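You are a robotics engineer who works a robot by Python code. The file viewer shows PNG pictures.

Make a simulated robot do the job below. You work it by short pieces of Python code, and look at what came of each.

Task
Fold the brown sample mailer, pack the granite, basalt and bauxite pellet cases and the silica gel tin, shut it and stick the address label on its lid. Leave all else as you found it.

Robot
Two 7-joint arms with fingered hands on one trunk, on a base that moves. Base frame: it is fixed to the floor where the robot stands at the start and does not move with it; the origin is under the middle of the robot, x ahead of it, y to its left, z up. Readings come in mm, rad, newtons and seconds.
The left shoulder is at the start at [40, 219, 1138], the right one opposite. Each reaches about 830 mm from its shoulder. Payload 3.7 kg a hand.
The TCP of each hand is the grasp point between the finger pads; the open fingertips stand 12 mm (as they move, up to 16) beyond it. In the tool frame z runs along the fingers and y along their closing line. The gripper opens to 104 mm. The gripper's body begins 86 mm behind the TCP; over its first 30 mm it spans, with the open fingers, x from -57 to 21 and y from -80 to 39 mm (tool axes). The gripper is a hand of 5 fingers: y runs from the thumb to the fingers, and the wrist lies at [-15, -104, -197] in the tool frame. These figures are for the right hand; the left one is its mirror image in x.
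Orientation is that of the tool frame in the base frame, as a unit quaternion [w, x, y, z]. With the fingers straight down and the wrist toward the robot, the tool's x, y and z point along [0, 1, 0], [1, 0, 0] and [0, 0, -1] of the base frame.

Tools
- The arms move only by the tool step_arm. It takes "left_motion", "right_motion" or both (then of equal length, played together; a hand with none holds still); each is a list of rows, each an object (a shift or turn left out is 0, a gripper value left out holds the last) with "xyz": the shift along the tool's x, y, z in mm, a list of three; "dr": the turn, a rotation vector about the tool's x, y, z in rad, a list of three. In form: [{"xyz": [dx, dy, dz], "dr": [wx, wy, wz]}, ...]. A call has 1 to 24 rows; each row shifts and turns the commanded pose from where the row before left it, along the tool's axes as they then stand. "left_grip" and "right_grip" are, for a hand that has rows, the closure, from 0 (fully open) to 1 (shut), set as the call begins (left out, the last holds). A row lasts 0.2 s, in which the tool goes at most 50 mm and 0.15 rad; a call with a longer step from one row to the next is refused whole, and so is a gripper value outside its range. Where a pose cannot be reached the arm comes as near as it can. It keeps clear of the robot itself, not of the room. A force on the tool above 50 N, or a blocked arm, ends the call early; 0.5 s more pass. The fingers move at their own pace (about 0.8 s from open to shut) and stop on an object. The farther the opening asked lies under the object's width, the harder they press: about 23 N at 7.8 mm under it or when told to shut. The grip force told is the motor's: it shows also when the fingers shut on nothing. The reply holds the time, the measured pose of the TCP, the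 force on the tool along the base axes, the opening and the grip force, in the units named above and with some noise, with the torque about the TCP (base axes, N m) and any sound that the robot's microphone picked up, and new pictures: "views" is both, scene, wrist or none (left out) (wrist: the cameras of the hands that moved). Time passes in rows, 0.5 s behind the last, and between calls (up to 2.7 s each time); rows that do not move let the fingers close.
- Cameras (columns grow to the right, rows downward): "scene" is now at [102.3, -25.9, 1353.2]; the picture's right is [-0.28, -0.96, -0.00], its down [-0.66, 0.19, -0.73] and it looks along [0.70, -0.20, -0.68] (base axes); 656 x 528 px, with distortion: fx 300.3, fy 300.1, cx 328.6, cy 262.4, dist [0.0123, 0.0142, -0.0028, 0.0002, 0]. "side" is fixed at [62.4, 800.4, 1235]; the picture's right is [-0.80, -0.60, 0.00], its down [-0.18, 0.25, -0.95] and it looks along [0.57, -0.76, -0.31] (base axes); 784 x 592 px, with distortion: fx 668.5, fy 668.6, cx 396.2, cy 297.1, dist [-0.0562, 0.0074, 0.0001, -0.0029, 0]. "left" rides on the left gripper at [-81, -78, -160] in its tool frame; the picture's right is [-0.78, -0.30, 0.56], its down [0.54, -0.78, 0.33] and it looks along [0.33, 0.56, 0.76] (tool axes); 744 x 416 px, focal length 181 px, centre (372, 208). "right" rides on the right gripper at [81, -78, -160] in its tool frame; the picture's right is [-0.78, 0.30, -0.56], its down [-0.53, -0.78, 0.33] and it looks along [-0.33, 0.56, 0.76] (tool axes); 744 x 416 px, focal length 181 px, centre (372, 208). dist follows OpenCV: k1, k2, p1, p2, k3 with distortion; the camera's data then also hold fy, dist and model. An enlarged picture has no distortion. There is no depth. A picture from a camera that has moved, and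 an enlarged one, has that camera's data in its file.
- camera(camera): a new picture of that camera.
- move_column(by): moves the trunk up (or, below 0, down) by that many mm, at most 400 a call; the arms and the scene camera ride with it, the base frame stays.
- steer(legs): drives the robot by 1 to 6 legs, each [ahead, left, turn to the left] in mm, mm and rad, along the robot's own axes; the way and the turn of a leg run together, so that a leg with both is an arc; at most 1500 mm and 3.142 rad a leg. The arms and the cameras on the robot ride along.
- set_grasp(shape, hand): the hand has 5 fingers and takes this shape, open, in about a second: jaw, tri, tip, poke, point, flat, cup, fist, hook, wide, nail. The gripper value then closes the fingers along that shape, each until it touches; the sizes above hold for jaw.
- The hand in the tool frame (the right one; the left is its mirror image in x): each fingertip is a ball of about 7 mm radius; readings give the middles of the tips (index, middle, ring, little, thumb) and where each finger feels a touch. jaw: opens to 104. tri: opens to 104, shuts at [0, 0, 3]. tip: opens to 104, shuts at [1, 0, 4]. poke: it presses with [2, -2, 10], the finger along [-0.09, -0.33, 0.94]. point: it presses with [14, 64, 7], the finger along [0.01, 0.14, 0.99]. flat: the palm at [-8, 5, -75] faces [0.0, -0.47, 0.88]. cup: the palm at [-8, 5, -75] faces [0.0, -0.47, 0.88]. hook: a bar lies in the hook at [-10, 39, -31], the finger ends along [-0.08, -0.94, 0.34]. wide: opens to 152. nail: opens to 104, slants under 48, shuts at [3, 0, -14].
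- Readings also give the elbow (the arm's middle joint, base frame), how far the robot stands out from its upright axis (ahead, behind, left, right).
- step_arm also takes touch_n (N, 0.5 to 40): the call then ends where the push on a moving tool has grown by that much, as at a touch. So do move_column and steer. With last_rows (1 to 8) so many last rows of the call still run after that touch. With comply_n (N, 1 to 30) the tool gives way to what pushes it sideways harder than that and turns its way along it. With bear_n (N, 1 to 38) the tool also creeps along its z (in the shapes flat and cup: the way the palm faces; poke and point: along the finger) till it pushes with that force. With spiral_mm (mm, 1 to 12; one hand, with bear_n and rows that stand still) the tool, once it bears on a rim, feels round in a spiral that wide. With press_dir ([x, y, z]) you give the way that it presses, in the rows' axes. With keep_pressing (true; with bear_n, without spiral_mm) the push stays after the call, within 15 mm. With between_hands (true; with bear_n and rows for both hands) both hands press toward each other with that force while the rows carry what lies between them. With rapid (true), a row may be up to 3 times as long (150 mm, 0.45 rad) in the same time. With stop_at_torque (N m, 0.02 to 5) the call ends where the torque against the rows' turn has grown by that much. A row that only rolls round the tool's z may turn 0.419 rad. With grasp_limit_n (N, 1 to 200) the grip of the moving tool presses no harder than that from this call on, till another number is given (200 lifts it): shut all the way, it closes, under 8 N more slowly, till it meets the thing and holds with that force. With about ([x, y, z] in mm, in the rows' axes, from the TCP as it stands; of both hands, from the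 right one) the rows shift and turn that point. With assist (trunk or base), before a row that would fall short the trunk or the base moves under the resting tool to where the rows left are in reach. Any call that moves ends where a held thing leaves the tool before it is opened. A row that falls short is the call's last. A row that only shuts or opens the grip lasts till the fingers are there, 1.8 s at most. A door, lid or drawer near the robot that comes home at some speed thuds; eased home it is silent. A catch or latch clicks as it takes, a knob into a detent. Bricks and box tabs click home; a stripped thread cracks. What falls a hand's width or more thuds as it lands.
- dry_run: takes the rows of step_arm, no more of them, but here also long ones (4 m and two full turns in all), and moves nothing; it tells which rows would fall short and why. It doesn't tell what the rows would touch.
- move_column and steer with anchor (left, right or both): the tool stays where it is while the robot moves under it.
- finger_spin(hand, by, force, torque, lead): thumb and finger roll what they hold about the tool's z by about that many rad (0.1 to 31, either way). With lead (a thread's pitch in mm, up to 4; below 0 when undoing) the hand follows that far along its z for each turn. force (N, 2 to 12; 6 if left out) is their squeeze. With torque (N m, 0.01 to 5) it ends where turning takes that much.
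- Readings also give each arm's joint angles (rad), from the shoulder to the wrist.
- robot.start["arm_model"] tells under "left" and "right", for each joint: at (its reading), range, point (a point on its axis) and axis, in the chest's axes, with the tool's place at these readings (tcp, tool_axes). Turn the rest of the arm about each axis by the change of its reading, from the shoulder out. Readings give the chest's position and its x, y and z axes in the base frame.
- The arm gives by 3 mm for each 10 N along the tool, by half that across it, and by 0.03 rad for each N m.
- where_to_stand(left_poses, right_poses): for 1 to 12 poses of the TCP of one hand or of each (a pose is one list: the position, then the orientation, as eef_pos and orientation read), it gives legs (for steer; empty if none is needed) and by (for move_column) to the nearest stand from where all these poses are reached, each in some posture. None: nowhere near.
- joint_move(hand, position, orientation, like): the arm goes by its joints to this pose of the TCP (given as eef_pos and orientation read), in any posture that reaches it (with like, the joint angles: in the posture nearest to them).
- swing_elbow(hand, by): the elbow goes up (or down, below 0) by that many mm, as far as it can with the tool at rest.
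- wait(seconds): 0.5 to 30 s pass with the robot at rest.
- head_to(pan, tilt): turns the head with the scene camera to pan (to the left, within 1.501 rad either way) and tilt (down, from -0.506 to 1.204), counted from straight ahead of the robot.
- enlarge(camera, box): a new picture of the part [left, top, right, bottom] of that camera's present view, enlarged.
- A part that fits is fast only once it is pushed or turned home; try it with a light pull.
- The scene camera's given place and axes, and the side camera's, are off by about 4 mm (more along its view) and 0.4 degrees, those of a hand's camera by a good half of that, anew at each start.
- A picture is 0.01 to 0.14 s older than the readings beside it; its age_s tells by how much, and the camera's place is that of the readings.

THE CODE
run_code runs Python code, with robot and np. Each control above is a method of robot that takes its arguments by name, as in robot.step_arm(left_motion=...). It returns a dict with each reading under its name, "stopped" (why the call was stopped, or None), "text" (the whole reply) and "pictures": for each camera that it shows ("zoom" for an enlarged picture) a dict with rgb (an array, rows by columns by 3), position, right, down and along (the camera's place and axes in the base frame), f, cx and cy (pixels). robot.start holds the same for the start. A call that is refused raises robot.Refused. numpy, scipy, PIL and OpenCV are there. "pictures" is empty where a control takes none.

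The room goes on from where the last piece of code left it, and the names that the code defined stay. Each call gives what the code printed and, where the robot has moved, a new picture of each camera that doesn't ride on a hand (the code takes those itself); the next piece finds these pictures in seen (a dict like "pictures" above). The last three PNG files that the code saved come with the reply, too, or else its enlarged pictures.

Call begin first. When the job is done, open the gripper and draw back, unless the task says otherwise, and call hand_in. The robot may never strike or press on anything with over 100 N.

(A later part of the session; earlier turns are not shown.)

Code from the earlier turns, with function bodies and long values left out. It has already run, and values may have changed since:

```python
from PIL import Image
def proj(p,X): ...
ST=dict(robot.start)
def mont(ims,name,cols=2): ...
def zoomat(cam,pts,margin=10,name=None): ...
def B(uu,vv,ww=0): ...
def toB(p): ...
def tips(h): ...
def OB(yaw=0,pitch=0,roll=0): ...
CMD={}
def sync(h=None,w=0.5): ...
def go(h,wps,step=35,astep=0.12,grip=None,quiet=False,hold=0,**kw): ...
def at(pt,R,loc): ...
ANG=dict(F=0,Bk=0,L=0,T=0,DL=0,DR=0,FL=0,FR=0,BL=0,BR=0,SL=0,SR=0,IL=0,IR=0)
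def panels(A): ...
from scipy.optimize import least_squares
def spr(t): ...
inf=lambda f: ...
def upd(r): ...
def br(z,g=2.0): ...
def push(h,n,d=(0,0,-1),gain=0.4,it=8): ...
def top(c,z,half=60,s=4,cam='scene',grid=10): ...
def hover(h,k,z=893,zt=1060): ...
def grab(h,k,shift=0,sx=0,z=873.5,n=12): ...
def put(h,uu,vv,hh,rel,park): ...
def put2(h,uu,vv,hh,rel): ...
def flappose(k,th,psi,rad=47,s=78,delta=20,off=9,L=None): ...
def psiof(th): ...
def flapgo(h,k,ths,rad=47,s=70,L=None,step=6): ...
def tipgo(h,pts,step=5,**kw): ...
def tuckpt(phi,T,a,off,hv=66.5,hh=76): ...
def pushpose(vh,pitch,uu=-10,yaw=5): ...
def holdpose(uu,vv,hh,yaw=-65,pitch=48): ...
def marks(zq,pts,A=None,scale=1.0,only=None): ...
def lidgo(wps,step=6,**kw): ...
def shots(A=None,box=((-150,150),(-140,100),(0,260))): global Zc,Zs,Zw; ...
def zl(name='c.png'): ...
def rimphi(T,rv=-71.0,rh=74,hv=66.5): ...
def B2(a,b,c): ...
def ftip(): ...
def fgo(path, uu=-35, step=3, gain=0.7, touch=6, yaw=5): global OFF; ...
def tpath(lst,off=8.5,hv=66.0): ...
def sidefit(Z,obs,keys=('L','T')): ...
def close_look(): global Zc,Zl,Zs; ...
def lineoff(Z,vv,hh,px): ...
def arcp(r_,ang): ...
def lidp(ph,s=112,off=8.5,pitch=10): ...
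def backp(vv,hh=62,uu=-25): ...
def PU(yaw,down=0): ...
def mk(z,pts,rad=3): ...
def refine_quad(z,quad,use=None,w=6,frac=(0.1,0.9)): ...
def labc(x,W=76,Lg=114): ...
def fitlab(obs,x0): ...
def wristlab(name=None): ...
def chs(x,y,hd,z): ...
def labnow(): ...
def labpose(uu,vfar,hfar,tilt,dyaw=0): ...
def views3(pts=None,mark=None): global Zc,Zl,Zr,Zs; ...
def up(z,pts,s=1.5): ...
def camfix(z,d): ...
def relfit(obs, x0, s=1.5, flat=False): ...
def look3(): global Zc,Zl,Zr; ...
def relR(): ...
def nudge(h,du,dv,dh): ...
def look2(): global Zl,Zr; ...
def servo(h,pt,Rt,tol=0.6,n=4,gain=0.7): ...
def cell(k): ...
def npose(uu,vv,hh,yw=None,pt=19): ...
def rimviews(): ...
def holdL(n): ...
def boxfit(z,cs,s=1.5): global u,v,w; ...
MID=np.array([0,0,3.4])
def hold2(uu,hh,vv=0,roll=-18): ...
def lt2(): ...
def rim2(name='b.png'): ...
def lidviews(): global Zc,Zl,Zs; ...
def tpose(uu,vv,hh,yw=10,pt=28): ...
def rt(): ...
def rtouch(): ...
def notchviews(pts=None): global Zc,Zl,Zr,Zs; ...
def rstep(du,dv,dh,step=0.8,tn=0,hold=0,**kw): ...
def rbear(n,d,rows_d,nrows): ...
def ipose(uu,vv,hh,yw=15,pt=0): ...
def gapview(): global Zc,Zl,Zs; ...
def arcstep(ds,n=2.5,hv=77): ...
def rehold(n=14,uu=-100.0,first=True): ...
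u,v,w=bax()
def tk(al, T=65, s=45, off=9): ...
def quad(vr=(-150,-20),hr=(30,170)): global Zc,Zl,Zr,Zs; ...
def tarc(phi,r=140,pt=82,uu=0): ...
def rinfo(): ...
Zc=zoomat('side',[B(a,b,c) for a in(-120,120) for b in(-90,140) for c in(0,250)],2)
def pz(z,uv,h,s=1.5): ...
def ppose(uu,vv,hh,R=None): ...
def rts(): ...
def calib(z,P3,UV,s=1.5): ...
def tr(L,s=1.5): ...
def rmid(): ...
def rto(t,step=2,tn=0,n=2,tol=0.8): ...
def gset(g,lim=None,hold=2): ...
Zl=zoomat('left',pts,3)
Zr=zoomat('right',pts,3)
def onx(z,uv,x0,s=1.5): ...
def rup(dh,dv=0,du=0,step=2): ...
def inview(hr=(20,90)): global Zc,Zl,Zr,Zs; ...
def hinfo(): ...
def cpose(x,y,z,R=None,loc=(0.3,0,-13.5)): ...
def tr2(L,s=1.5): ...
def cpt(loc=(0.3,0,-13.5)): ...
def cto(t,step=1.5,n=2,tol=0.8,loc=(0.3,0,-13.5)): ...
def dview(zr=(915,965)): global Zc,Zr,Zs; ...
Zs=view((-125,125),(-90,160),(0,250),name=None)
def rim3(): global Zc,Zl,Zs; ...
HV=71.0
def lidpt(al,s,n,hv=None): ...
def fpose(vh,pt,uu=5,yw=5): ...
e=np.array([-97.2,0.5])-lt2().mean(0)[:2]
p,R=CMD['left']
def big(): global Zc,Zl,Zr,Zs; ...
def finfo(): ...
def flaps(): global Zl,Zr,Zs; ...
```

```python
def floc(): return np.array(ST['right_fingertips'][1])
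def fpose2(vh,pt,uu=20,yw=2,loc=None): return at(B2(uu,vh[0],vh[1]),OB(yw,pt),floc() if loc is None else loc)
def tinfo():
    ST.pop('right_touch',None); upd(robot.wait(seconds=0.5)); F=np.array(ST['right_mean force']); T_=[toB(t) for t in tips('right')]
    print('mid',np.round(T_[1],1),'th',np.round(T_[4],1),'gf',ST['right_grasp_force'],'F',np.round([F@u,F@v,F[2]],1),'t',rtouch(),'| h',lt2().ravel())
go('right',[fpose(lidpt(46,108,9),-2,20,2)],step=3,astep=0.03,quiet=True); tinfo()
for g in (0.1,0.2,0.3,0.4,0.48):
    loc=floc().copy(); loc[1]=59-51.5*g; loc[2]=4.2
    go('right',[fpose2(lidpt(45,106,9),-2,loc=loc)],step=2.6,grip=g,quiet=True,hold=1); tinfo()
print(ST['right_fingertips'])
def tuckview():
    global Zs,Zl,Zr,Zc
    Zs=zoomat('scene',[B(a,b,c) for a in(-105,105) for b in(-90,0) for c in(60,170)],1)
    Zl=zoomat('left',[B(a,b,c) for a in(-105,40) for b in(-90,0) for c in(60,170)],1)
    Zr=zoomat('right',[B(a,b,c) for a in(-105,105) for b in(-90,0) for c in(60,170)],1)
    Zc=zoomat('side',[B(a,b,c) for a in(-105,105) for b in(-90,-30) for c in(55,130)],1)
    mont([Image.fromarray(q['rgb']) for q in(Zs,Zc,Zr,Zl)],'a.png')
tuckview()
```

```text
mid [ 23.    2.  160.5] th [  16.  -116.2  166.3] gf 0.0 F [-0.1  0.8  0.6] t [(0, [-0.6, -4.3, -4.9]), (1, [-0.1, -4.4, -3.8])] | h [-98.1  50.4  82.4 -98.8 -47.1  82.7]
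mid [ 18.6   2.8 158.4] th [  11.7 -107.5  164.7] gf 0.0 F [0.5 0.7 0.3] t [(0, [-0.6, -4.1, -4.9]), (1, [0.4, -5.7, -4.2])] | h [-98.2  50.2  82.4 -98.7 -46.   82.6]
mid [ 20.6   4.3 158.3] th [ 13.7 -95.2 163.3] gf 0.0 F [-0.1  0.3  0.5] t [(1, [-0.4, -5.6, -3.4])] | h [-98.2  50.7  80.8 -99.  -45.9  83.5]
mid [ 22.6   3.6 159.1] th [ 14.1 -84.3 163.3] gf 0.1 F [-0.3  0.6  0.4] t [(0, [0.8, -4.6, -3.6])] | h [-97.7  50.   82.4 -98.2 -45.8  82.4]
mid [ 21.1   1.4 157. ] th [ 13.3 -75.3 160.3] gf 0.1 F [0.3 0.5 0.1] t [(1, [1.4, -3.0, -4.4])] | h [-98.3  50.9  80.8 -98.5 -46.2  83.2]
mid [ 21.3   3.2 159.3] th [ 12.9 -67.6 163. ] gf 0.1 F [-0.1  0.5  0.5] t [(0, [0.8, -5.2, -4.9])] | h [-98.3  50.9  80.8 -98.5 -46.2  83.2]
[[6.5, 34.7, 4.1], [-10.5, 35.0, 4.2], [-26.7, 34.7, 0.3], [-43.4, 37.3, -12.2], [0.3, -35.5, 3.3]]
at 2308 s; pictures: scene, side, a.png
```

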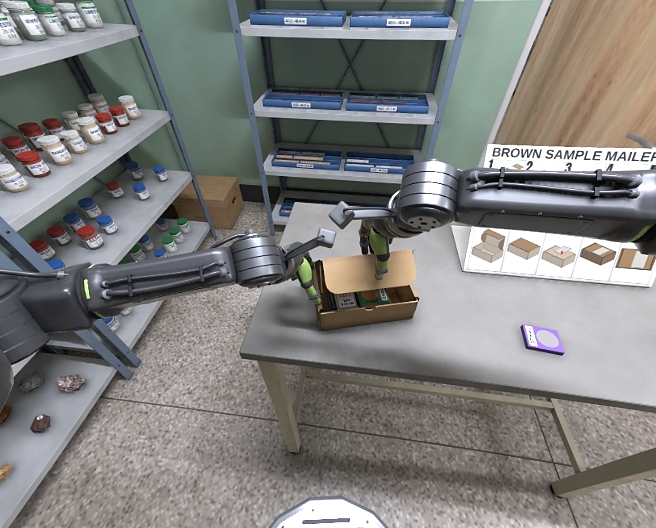

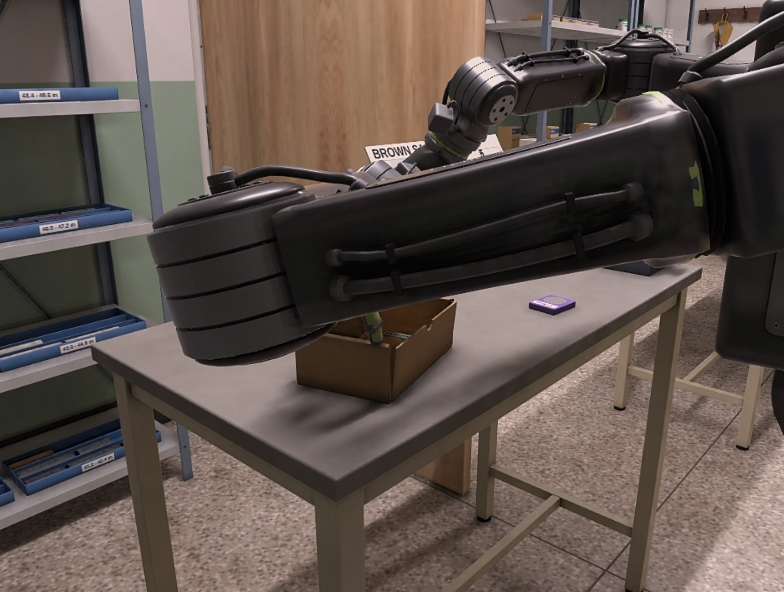

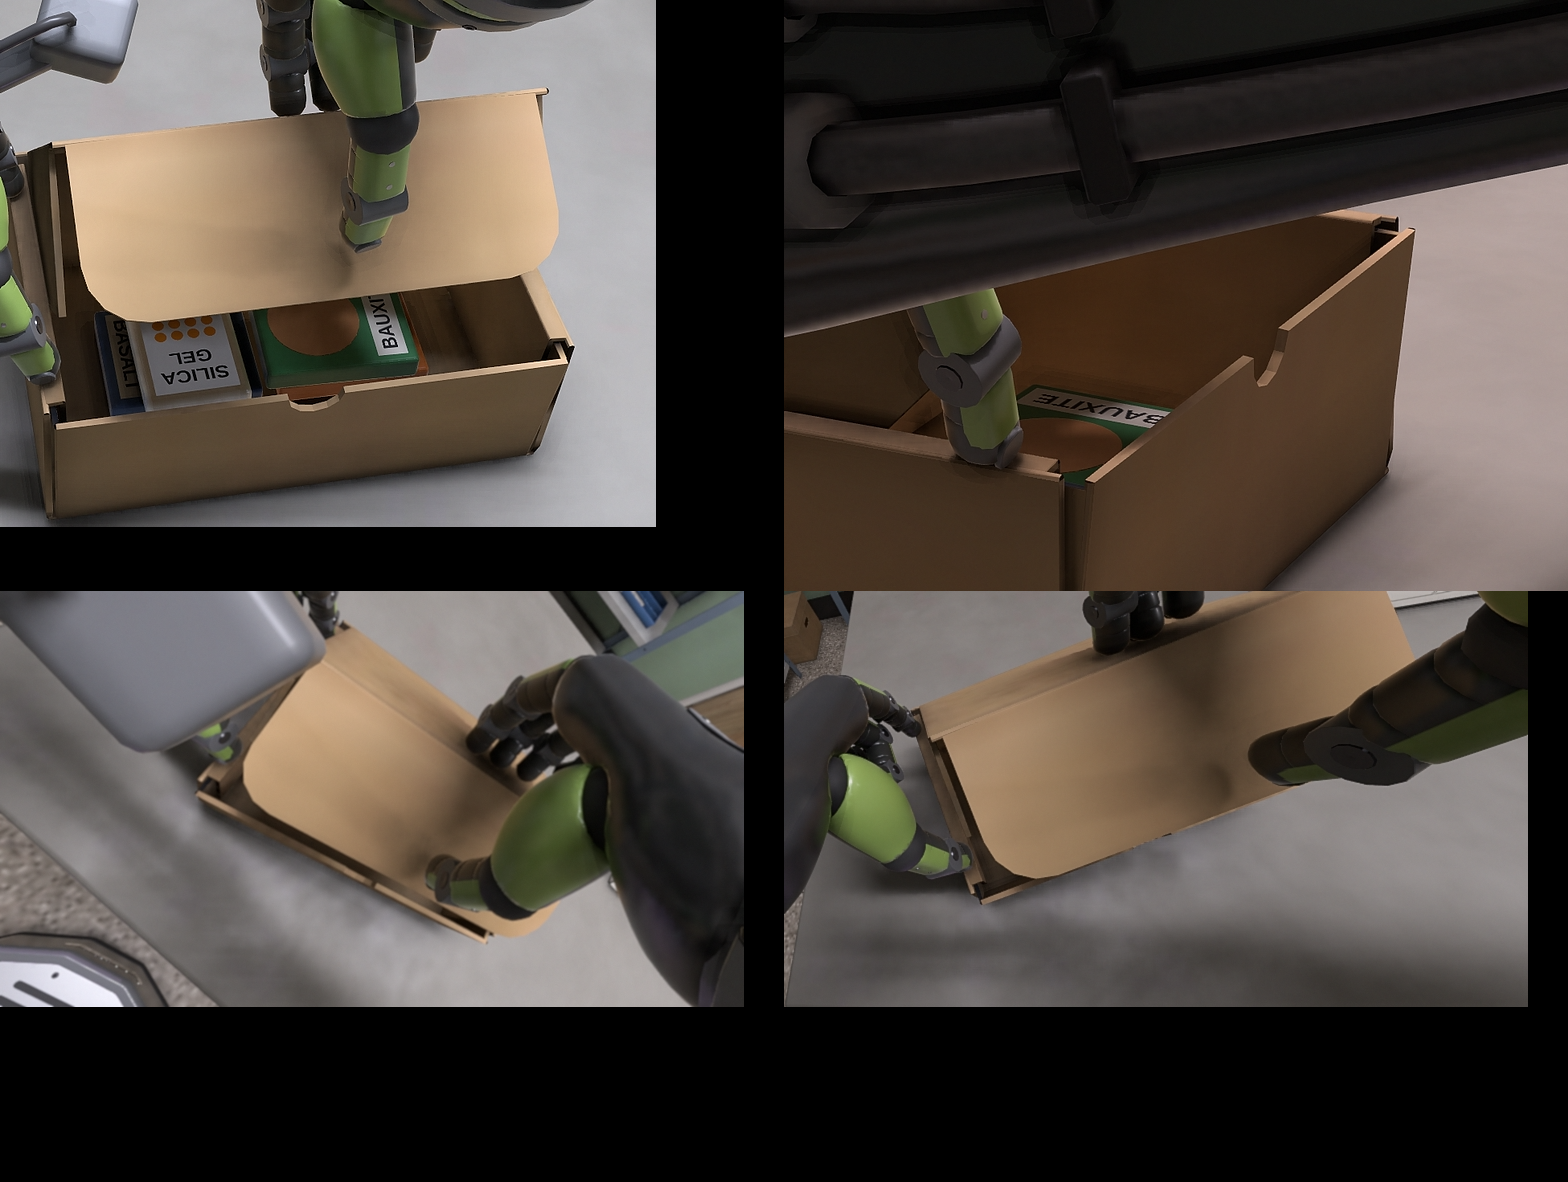

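```python
def pinchgeo(al,T,a,s):
    A=np.radians(al); t=np.radians(T); e=np.array([-np.cos(A),np.sin(A)]); n=np.array([np.sin(A),np.cos(A)]); H=np.array([HV,76])
    f=H+s*e+8.5*n; d=np.cos(t)*e-np.sin(t)*n; m=np.sin(t)*e+np.cos(t)*n; th=H+130*e+a*d+8.5*m; y=f-th
    return np.round(f,1),np.round(th,1),round(np.linalg.norm(y),1),round(np.degrees(np.arctan2(y[1],y[0])),1),np.round(H+130*e+67*d,1)
for a_ in [(45,79,36,106),(44,90,35,106),(43,102,33,106),(35,103,33,106),(29,103,33,106),(20,103,33,106)]: print(a_,pinchgeo(*a_))
for g,pt,al in ((0.55,0,45),(0.60,4,44.5),(0.60,9,44),(0.65,12,43.5),(0.65,16,43)):
    loc=floc().copy(); loc[1]=59-50.5*g; loc[2]=4.2
    go('right',[fpose2(lidpt(al,106,9),pt,loc=loc)],step=2.0,astep=0.02,grip=g,quiet=True,hold=1); tinfo()
    if np.linalg.norm(ST['right_mean force'])>3.5: break
tuckview(); up(Zs,[]).save('b.png')
```

```text
(45, 79, 36, 106) (array([  2.1, 157. ]), array([-55.5, 154.8]), np.float64(57.6), np.float64(2.1), array([-76.5, 130.5]))
(44, 90, 35, 106) (array([  0.7, 155.7]), array([-52.9, 147. ]), np.float64(54.3), np.float64(9.2), array([-69.1, 118.1]))
(43, 102, 33, 106) (array([ -0.7, 154.5]), array([-48.4, 140.8]), np.float64(49.6), np.float64(16.1), array([-58.6, 107.2]))
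(35, 103, 33, 106) (array([-11. , 143.8]), array([-55.7, 123.2]), np.float64(49.3), np.float64(24.7), array([-60.6,  88.4]))
(29, 103, 33, 106) (array([-17.6, 134.8]), array([-60. , 109.6]), np.float64(49.3), np.float64(30.7), array([-61.2,  74.6]))
(20, 103, 33, 106) (array([-25.7, 120.2]), array([-63.6,  88.7]), np.float64(49.3), np.float64(39.7), array([-59.3,  54. ]))
mid [ 22.2   1.3 157.5] th [ 12.8 -60.4 159.1] gf 0.1 F [0.3 0.7 0.6] t [(1, [-3.5, -2.0, -6.9])] | h [-98.3  50.9  80.8 -98.5 -46.2  83.2]
mid [ 21.6   1.3 157.2] th [ 12.  -54.7 152.5] gf 0.0 F [0.2 0.3 0.6] t [(0, [-0.1, -5.6, -4.8])] | h [-98.6  50.5  81.4 -98.5 -47.2  82.5]
mid [ 21.3   0.4 158.2] th [ 11.9 -55.4 148.8] gf 0.1 F [0.3 0.1 0.4] t [(4, [-0.2, 5.4, -4.5])] | h [-98.   50.6  81.5 -98.9 -45.4  82.4]
mid [ 20.1  -0.5 155.8] th [ 10.9 -49.7 146.6] gf 0.1 F [-0.2 -0.7  1.3] t [(4, [-0.4, 5.2, -5.0])] | h [-98.4  51.6  80.9 -98.5 -45.6  82.4]
R p=[ 571.5  117.6 1014.6] F=[-0.5 -0.5  0.7] gap=37.0 gf=0.1 |  left_still pressing with: 12 / left_touch: [[-0.1, 53.5, 10.1], -, -, -, [0.6, -53.8, 10.2]] / right_touch: [-, -, -, -, [-0.2, -24.4, 8.8]] / stopped in row 2 (right hand): the held thing left the tool; the commanded pose is now the measured one
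     err [-0.6  2.9  2.9] 4.1
mid [ 19.2   0.2 156.2] th [ 10.2 -52.8 147. ] gf 0.0 F [ 0.1 -0.5  1. ] t [(0, [-0.1, -5.7, -5.8]), (4, [0.2, 5.7, -4.1])] | h [-98.6  51.6  80.6 -98.6 -45.9  82.5]
at 2317 s; pictures: scene, side, a.png, b.png
```

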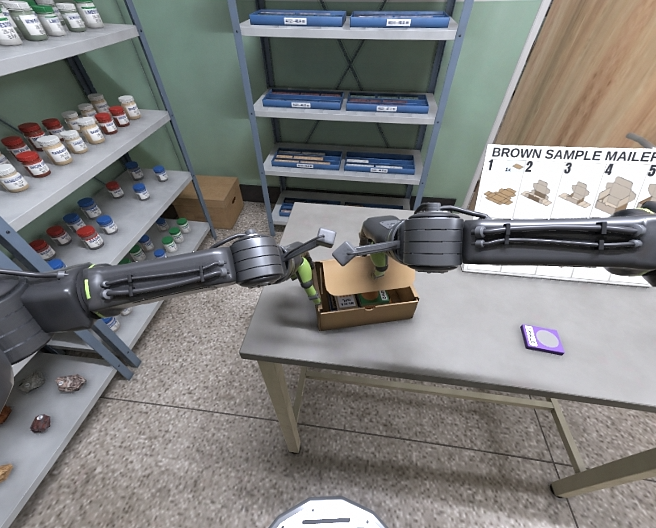

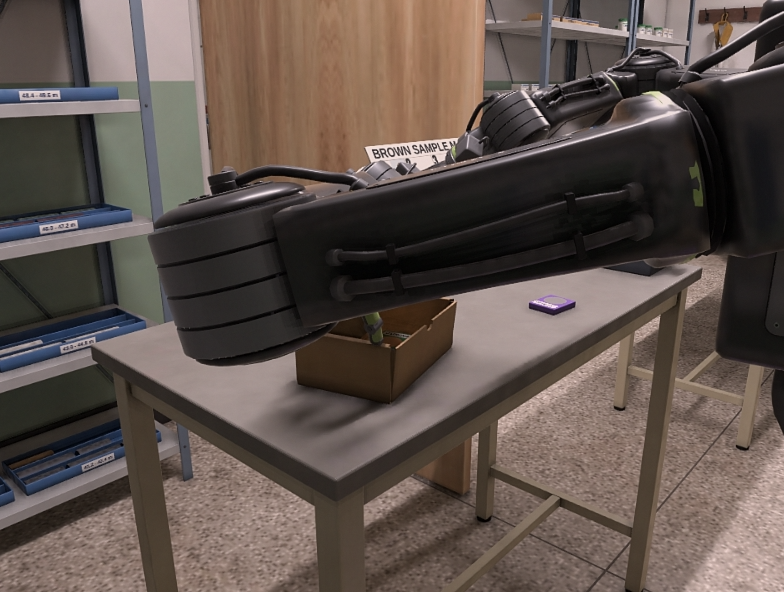

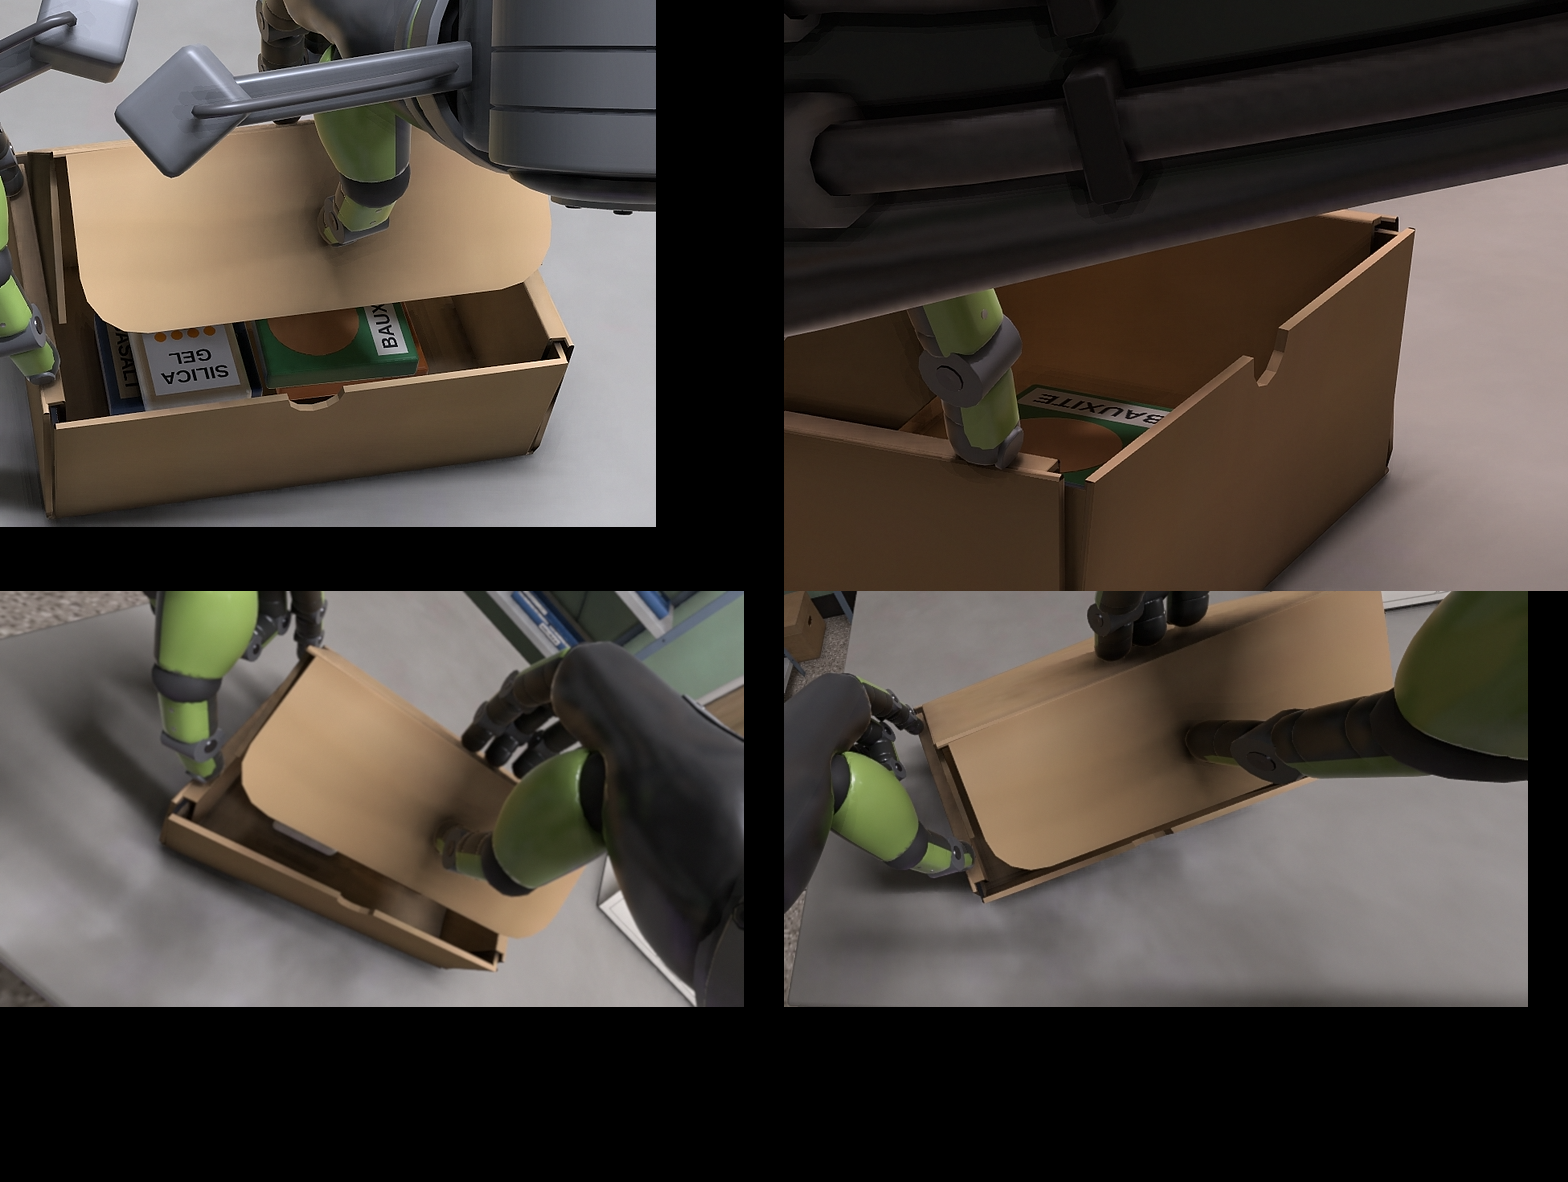

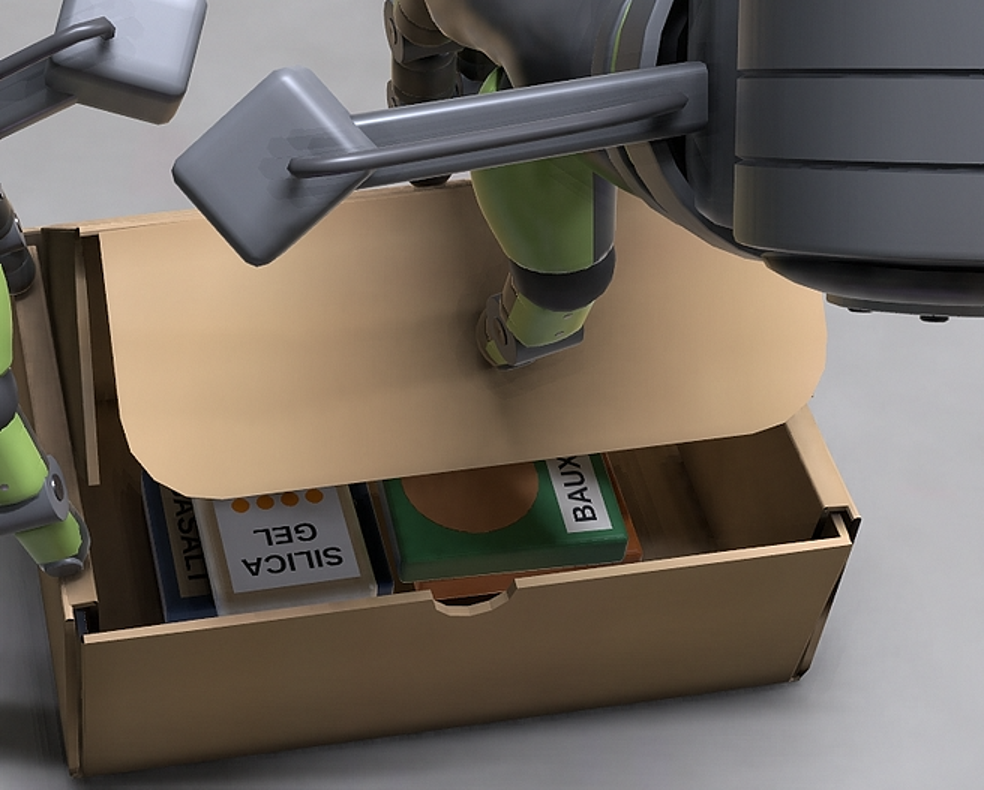

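```python
def gor(ps,g=None,step=2.0,astep=0.02):
    for k in range(4):
        r=go('right',[ps],step=step,astep=astep,grip=g if k==0 else None,quiet=True,hold=1)
        if not r['stopped'] or 'held thing' not in r['stopped']: break
    return r
LOC=np.array([-10.4,26.0,4.2])
for al,pt in ((43,17),(40,20.5),(37,24),(34.5,26.5)):
    gor(fpose2(lidpt(al,106,8.7),pt,loc=LOC)); tinfo()
    if np.linalg.norm(ST['right_mean force'])>3.5: break
tuckview(); up(Zc,[]).save('b.png'); print(ST['right_fingertips'])
```

```text
mid [ 22.8  -0.4 156.2] th [ 13.7 -50.1 142.4] gf 0.0 F [-1.3 -1.   1.5] t [(4, [0.8, 3.8, -3.8])] | h [-99.2  52.5  81.5 -98.9 -46.4  83. ]
mid [ 23.8  -3.1 150.7] th [ 14.8 -52.1 133.9] gf 0.1 F [-0.7 -1.4  1.4] t [(4, [0.5, 5.9, -4.0])] | h [-98.3  53.2  81.5 -98.2 -45.8  82.7]
mid [ 23.9  -9.2 147. ] th [ 14.8 -57.1 127.3] gf 0.0 F [ 0.4 -1.   1.5] t [(0, [0.6, -4.5, -5.5]), (4, [1.1, 5.5, -3.6])] | h [-98.3  52.3  80.1 -98.5 -45.8  82.8]
mid [ 24.1 -10.2 143.8] th [ 16.  -57.8 121.1] gf 0.1 F [-0.6 -1.1  0.8] t [(4, [-0.8, 4.7, -2.8])] | h [-98.5  51.6  83.  -99.2 -47.1  84.2]
[[5.9, 25.0, 4.1], [-10.2, 25.9, 4.1], [-27.3, 25.2, -0.1], [-42.9, 28.4, -12.6], [-0.6, -26.6, 3.3]]
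at 2324 s; pictures: scene, side, a.png, b.png
```

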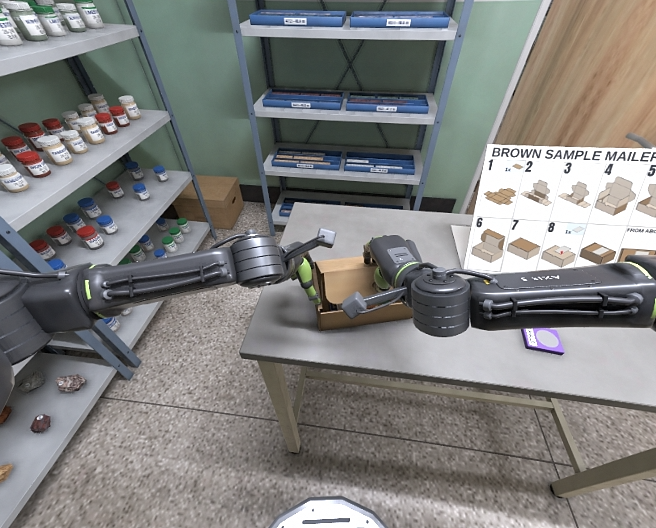

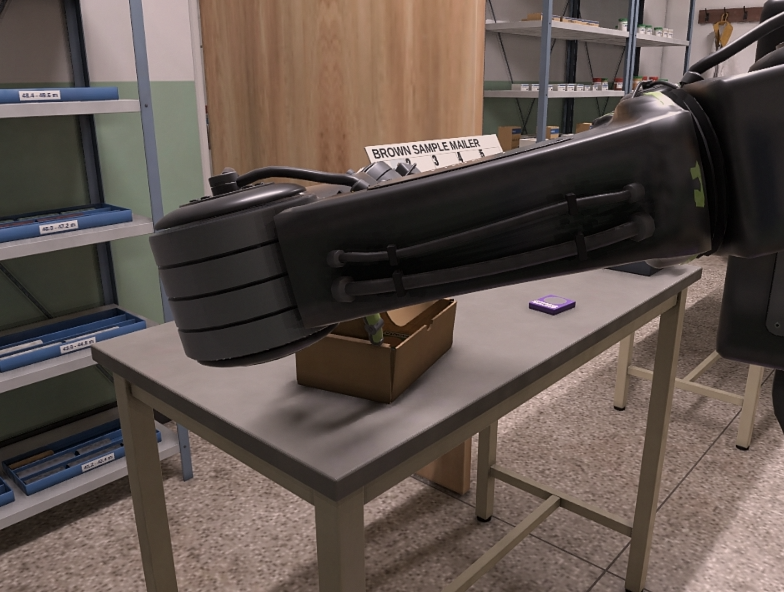

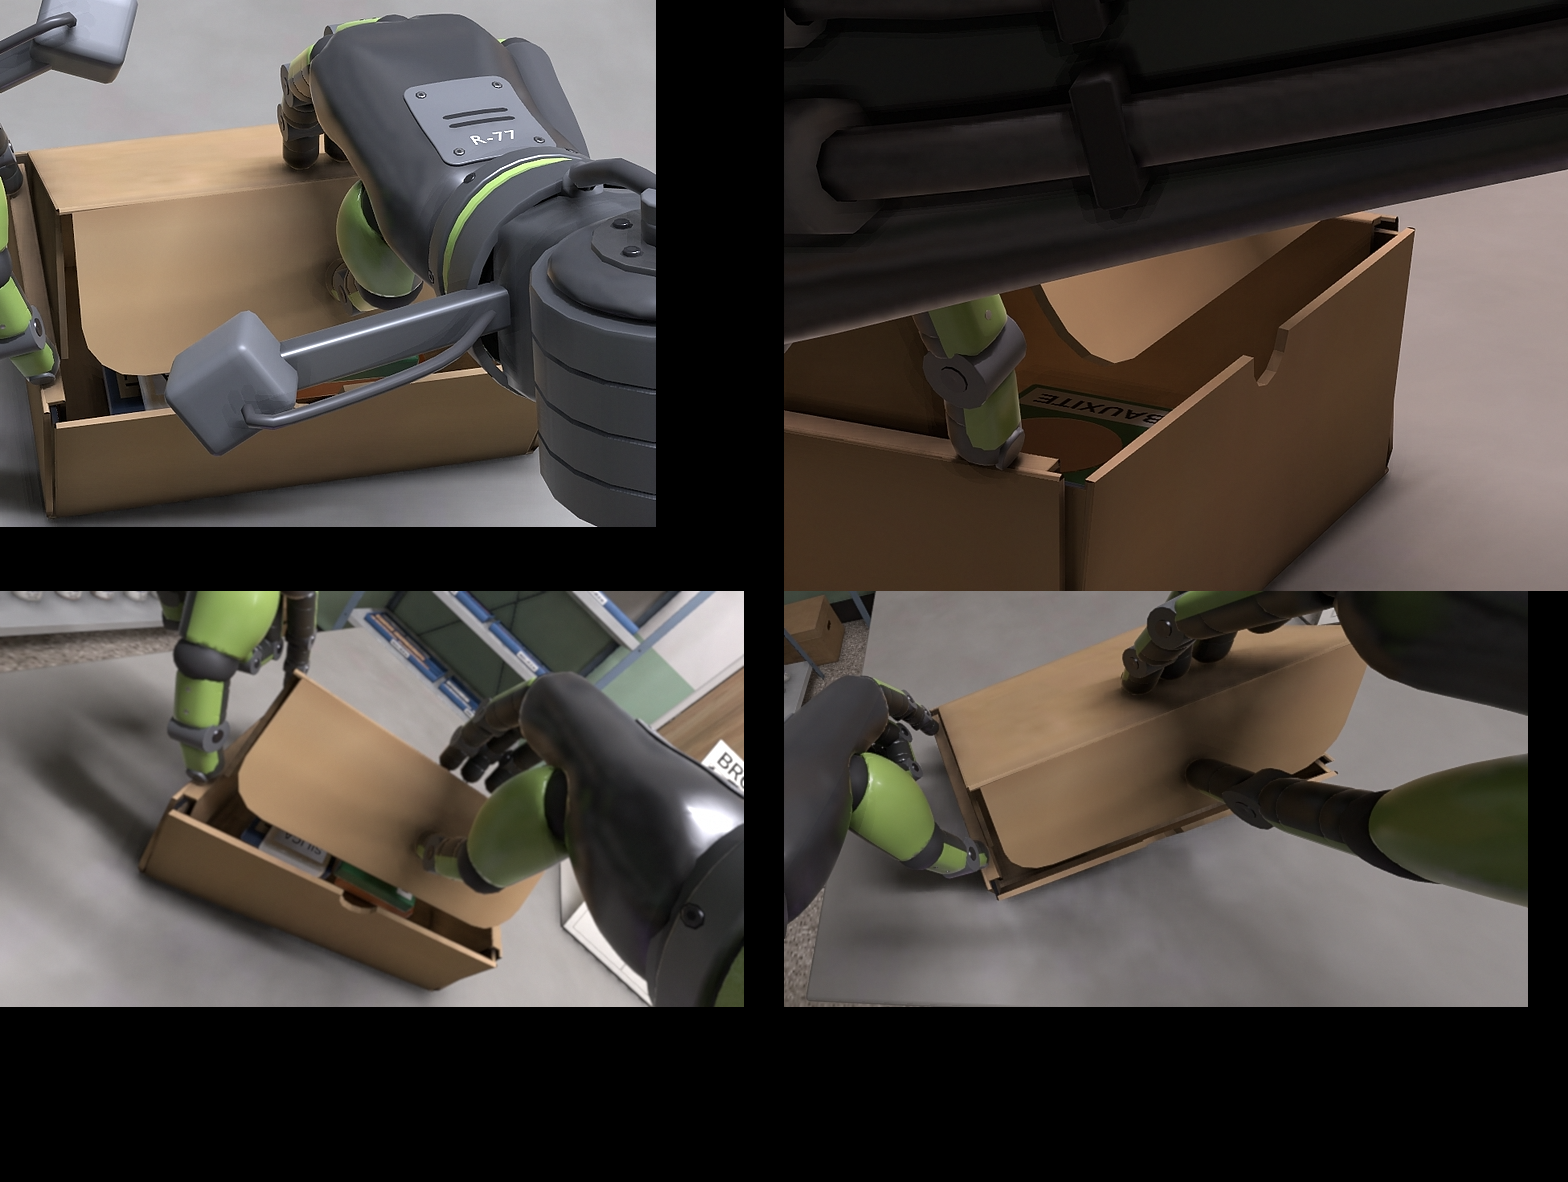

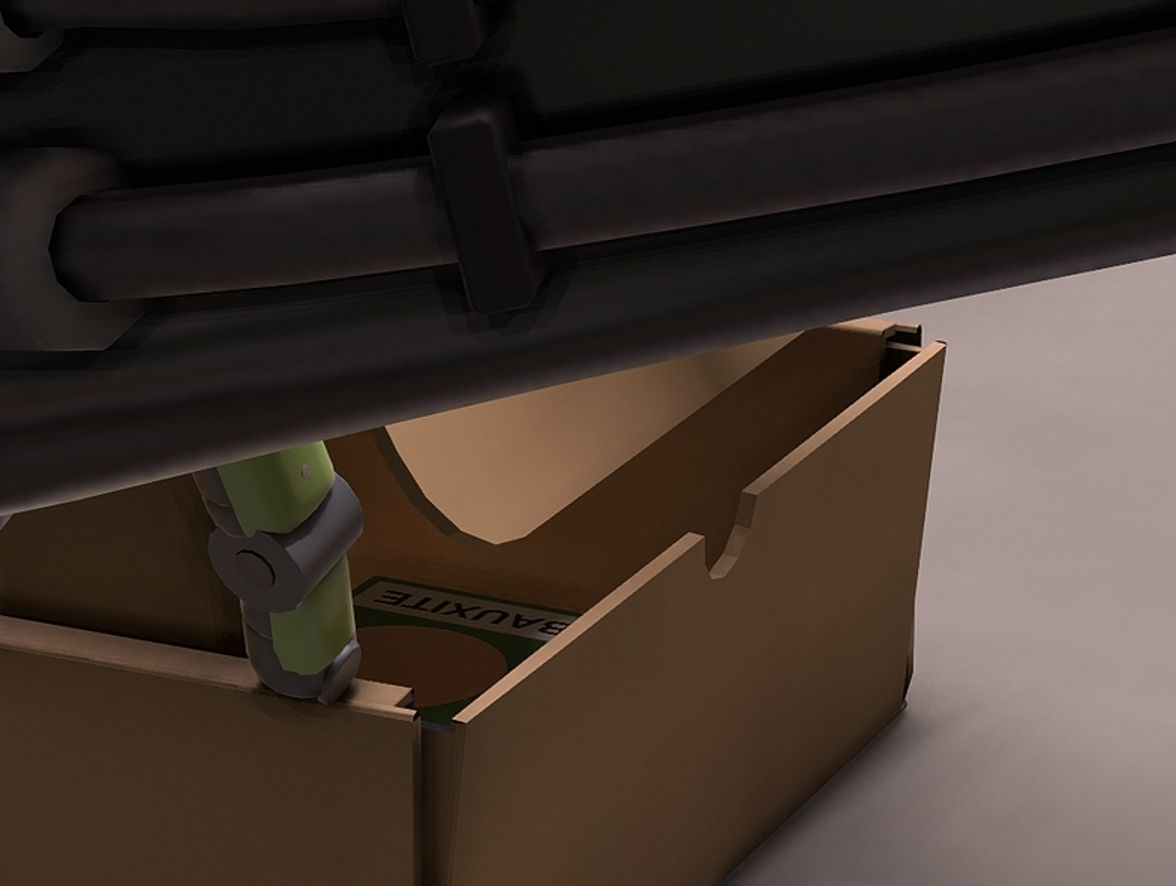

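```python
def f(x):
    A=dict(ANG); A.update(L=x[0],T=x[1],Bk=x[2]); P=panels(A); o=[]
    for uv,k,i in [((525,538),'T',3),((457,720),'F',1),((942,343),'F',2)]: o.append(proj(Zc,P[k][i])[0]+x[3:5]-((np.array(uv)+.5)/1.5-.5))
    for uv,k,i in [((60,213),'L',1),((135,375),'T',3),((57,426),'F',1),((32,152),'L',0),((566,361),'F',2)]: o.append(proj(Zs,P[k][i])[0]+x[5:7]-np.array(uv))
    return np.concatenate(o)
s=least_squares(f,[58,100,86,0,0,0,0]); print(np.round(s.x,1),np.round(s.fun,1))
A=dict(ANG); A.update(L=s.x[0],T=s.x[1],Bk=s.x[2]); P=panels(A); print('hinge',toB(P['L'][0]).round(1),'crease',toB(P['L'][1]).round(1),'tip',toB(P['T'][3]).round(1),'rim',toB(P['F'][1]).round(1))
```

```text
[59.1 95.3 86.1 15.9 -6.3  1.5  2.6] [-1.2 -0.6  1.1  2.7  0.1 -2.1  0.4  0.1  4.3  1.4 -1.5  0.1 -2.8  0.4 -0.5 -1.9]
hinge [-92.   71.5  75.8] crease [-92.  -35.3 149.9] tip [-68.  -68.2  91.5] rim [-100.5  -72.9   73.7]
at 2324 s; pictures: none, as the robot has not moved
```

```python
LOC=np.array([-10.4,23.3,4.2])
gor(fpose2(lidpt(34.5,105.5,8.7),26.5,loc=LOC),g=0.70); tinfo()
gor(fpose2(lidpt(31.5,105.5,8.7),29.5,loc=LOC)); tinfo()
tuckview(); up(Zc,[]).save('b.png'); up(Zl,[]).save('c.png')
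```

```text
mid [ 24.6 -10.9 143.9] th [ 15.2 -53.8 123.8] gf 0.7 F [ 0.7 -1.4  1.7] t [(0, [0.2, -3.8, -4.7]), (2, [0.8, -2.5, -5.3]), (4, [0.0, 5.5, -2.4])] | h [-99.7  50.9  82.7 -98.6 -46.3  83.7]
mid [ 23.3 -13.3 138.4] th [ 13.9 -55.4 115.7] gf 0.5 F [ 0.3 -1.8  1.8] t [(0, [0.1, -4.0, -6.6]), (4, [1.3, 5.5, -2.0])] | h [-98.9  52.9  83.3 -99.5 -46.8  84.6]
at 2328 s; pictures: scene, side, a.png, b.png, c.png
```

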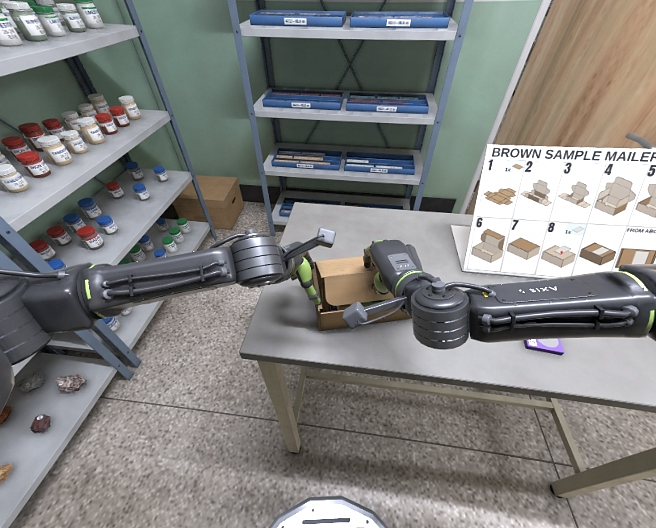

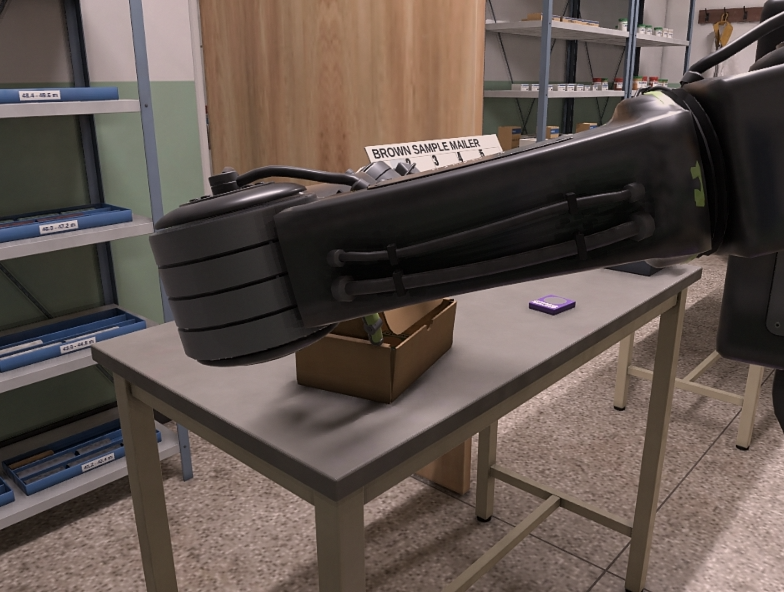

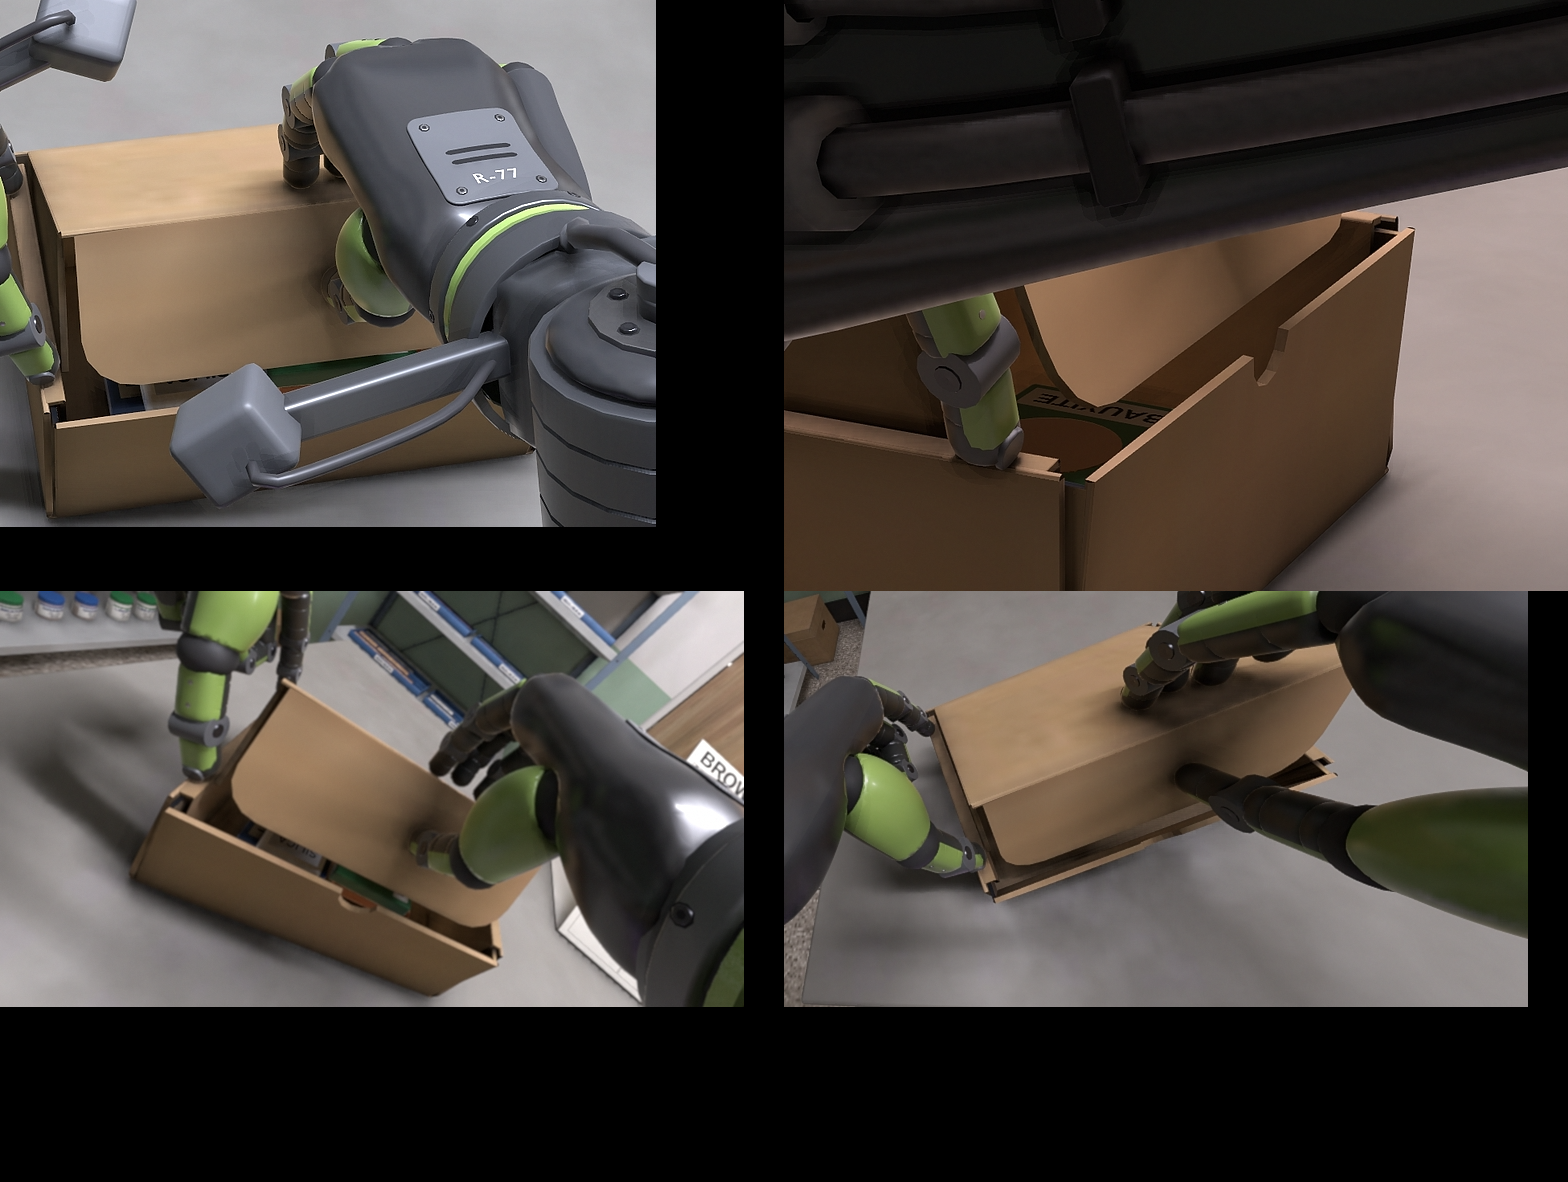

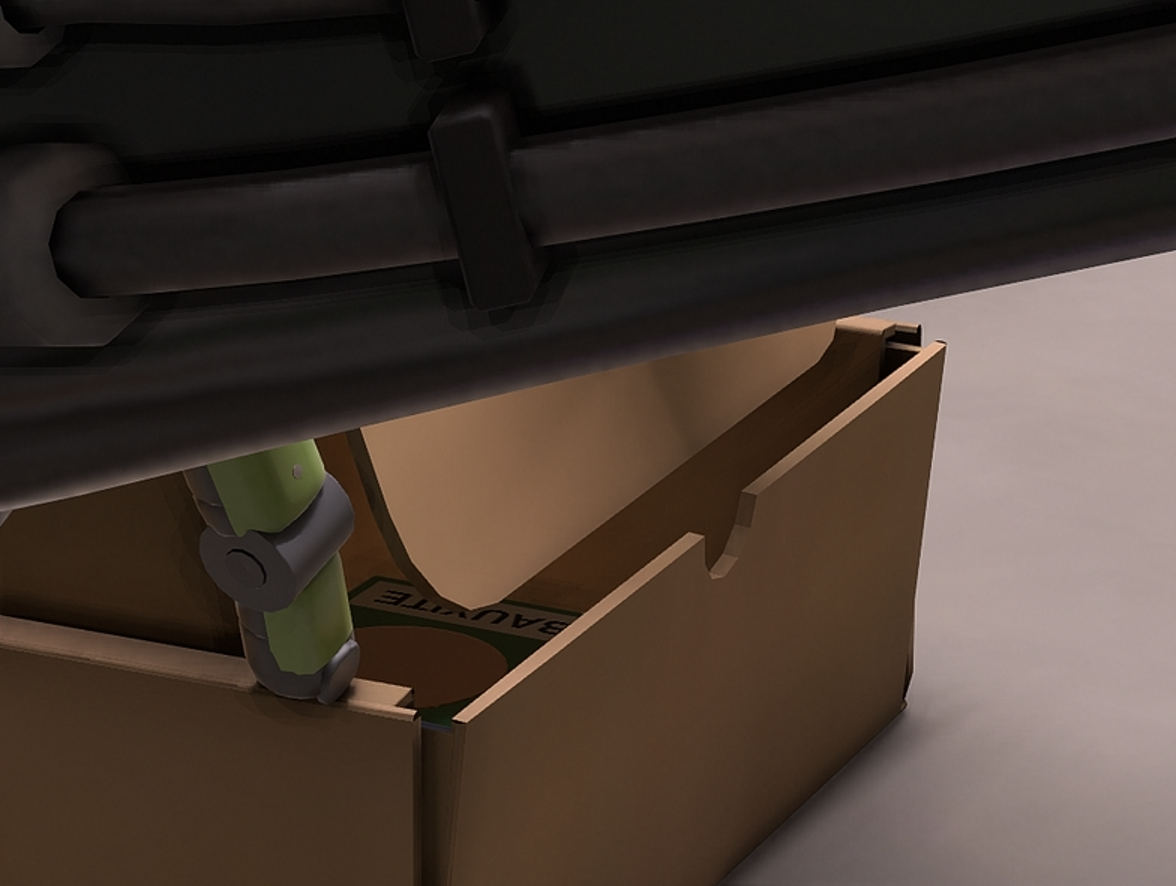

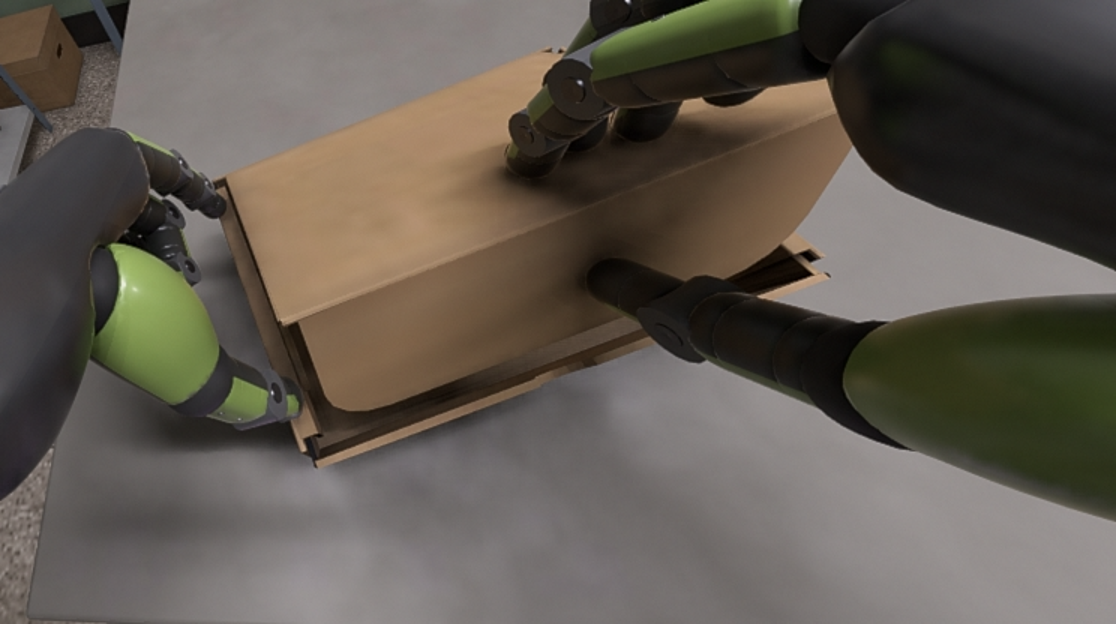

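```python
for al,pt in ((28,32.5),(24.5,35.5),(21,37.5)):
    gor(fpose2(lidpt(al,105.5,8.7),pt,loc=LOC)); tinfo()
    if np.linalg.norm(ST['right_mean force'])>4: break
tuckview()
import shutil; shutil.copy('a.png','b.png')
for al,pt in ((19.5,30),(18.5,20),(17.5,8)):
    gor(fpose2(lidpt(al,106,8.7),pt,loc=LOC),astep=0.03); tinfo()
    if np.linalg.norm(ST['right_mean force'])>4: break
tuckview()
```

```text
mid [ 23.7 -17.7 133.5] th [ 14.3 -58.6 108.6] gf 0.5 F [-0.3 -1.6  1.1] t [(0, [0.4, -3.2, -4.6]), (4, [-0.1, 5.6, -3.3])] | h [-98.2  51.7  83.2 -99.2 -46.9  84.6]
mid [ 24.8 -21.5 128. ] th [ 15.4 -61.  100.9] gf 0.6 F [-0.5 -1.3  1.7] t [(0, [1.1, -2.7, -5.6]), (4, [-0.2, 6.2, -1.5])] | h [-97.3  51.7  82.  -97.8 -46.   83.1]
mid [ 23.7 -23.6 122.1] th [ 14.1 -62.1  93.8] gf 0.8 F [ 0.  -1.2  1.4] t [(0, [-0.2, -1.9, -6.0]), (2, [-0.1, -1.0, -7.3]), (4, [0.8, 5.5, -0.9])] | h [-97.2  51.7  81.9 -97.7 -46.   83.3]
mid [ 23.6 -24.8 119.3] th [ 14.7 -65.9  97.4] gf 0.2 F [0.2 1.1 1.1] t [(0, [0.5, -2.2, -5.6]), (2, [-0.2, -1.5, -6.0])] | h [-97.1  51.6  82.  -97.6 -46.1  83.1]
R p=[551.4 109.3 971.9] F=[0.5 0.  1. ] gap=30.4 gf=0.0 |  left_still pressing with: 12 / left_touch: [[-1.5, 53.6, 10.3], -, -, -, [1.5, -53.9, 9.5]] / stopped in row 3 (right hand): the held thing left the tool; the commanded pose is now the measured one
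     err [ 2.1 -0.4 -2. ] 8.4
mid [ 23.4 -26.3 117.8] th [ 13.4 -70.9 102.3] gf 0.1 F [0.4 1.1 1.1] t [(1, [-1.3, 1.0, -7.5])] | h [-98.3  51.3  81.5 -97.5 -45.9  83.2]
mid [ 23.6 -27.6 116.6] th [ 13.8 -74.4 110.5] gf 0.1 F [0.2 0.  0.2] t None | h [-98.3  50.7  81.4 -98.9 -45.5  83.1]
at 2340 s; pictures: scene, side, b.png, a.png
```

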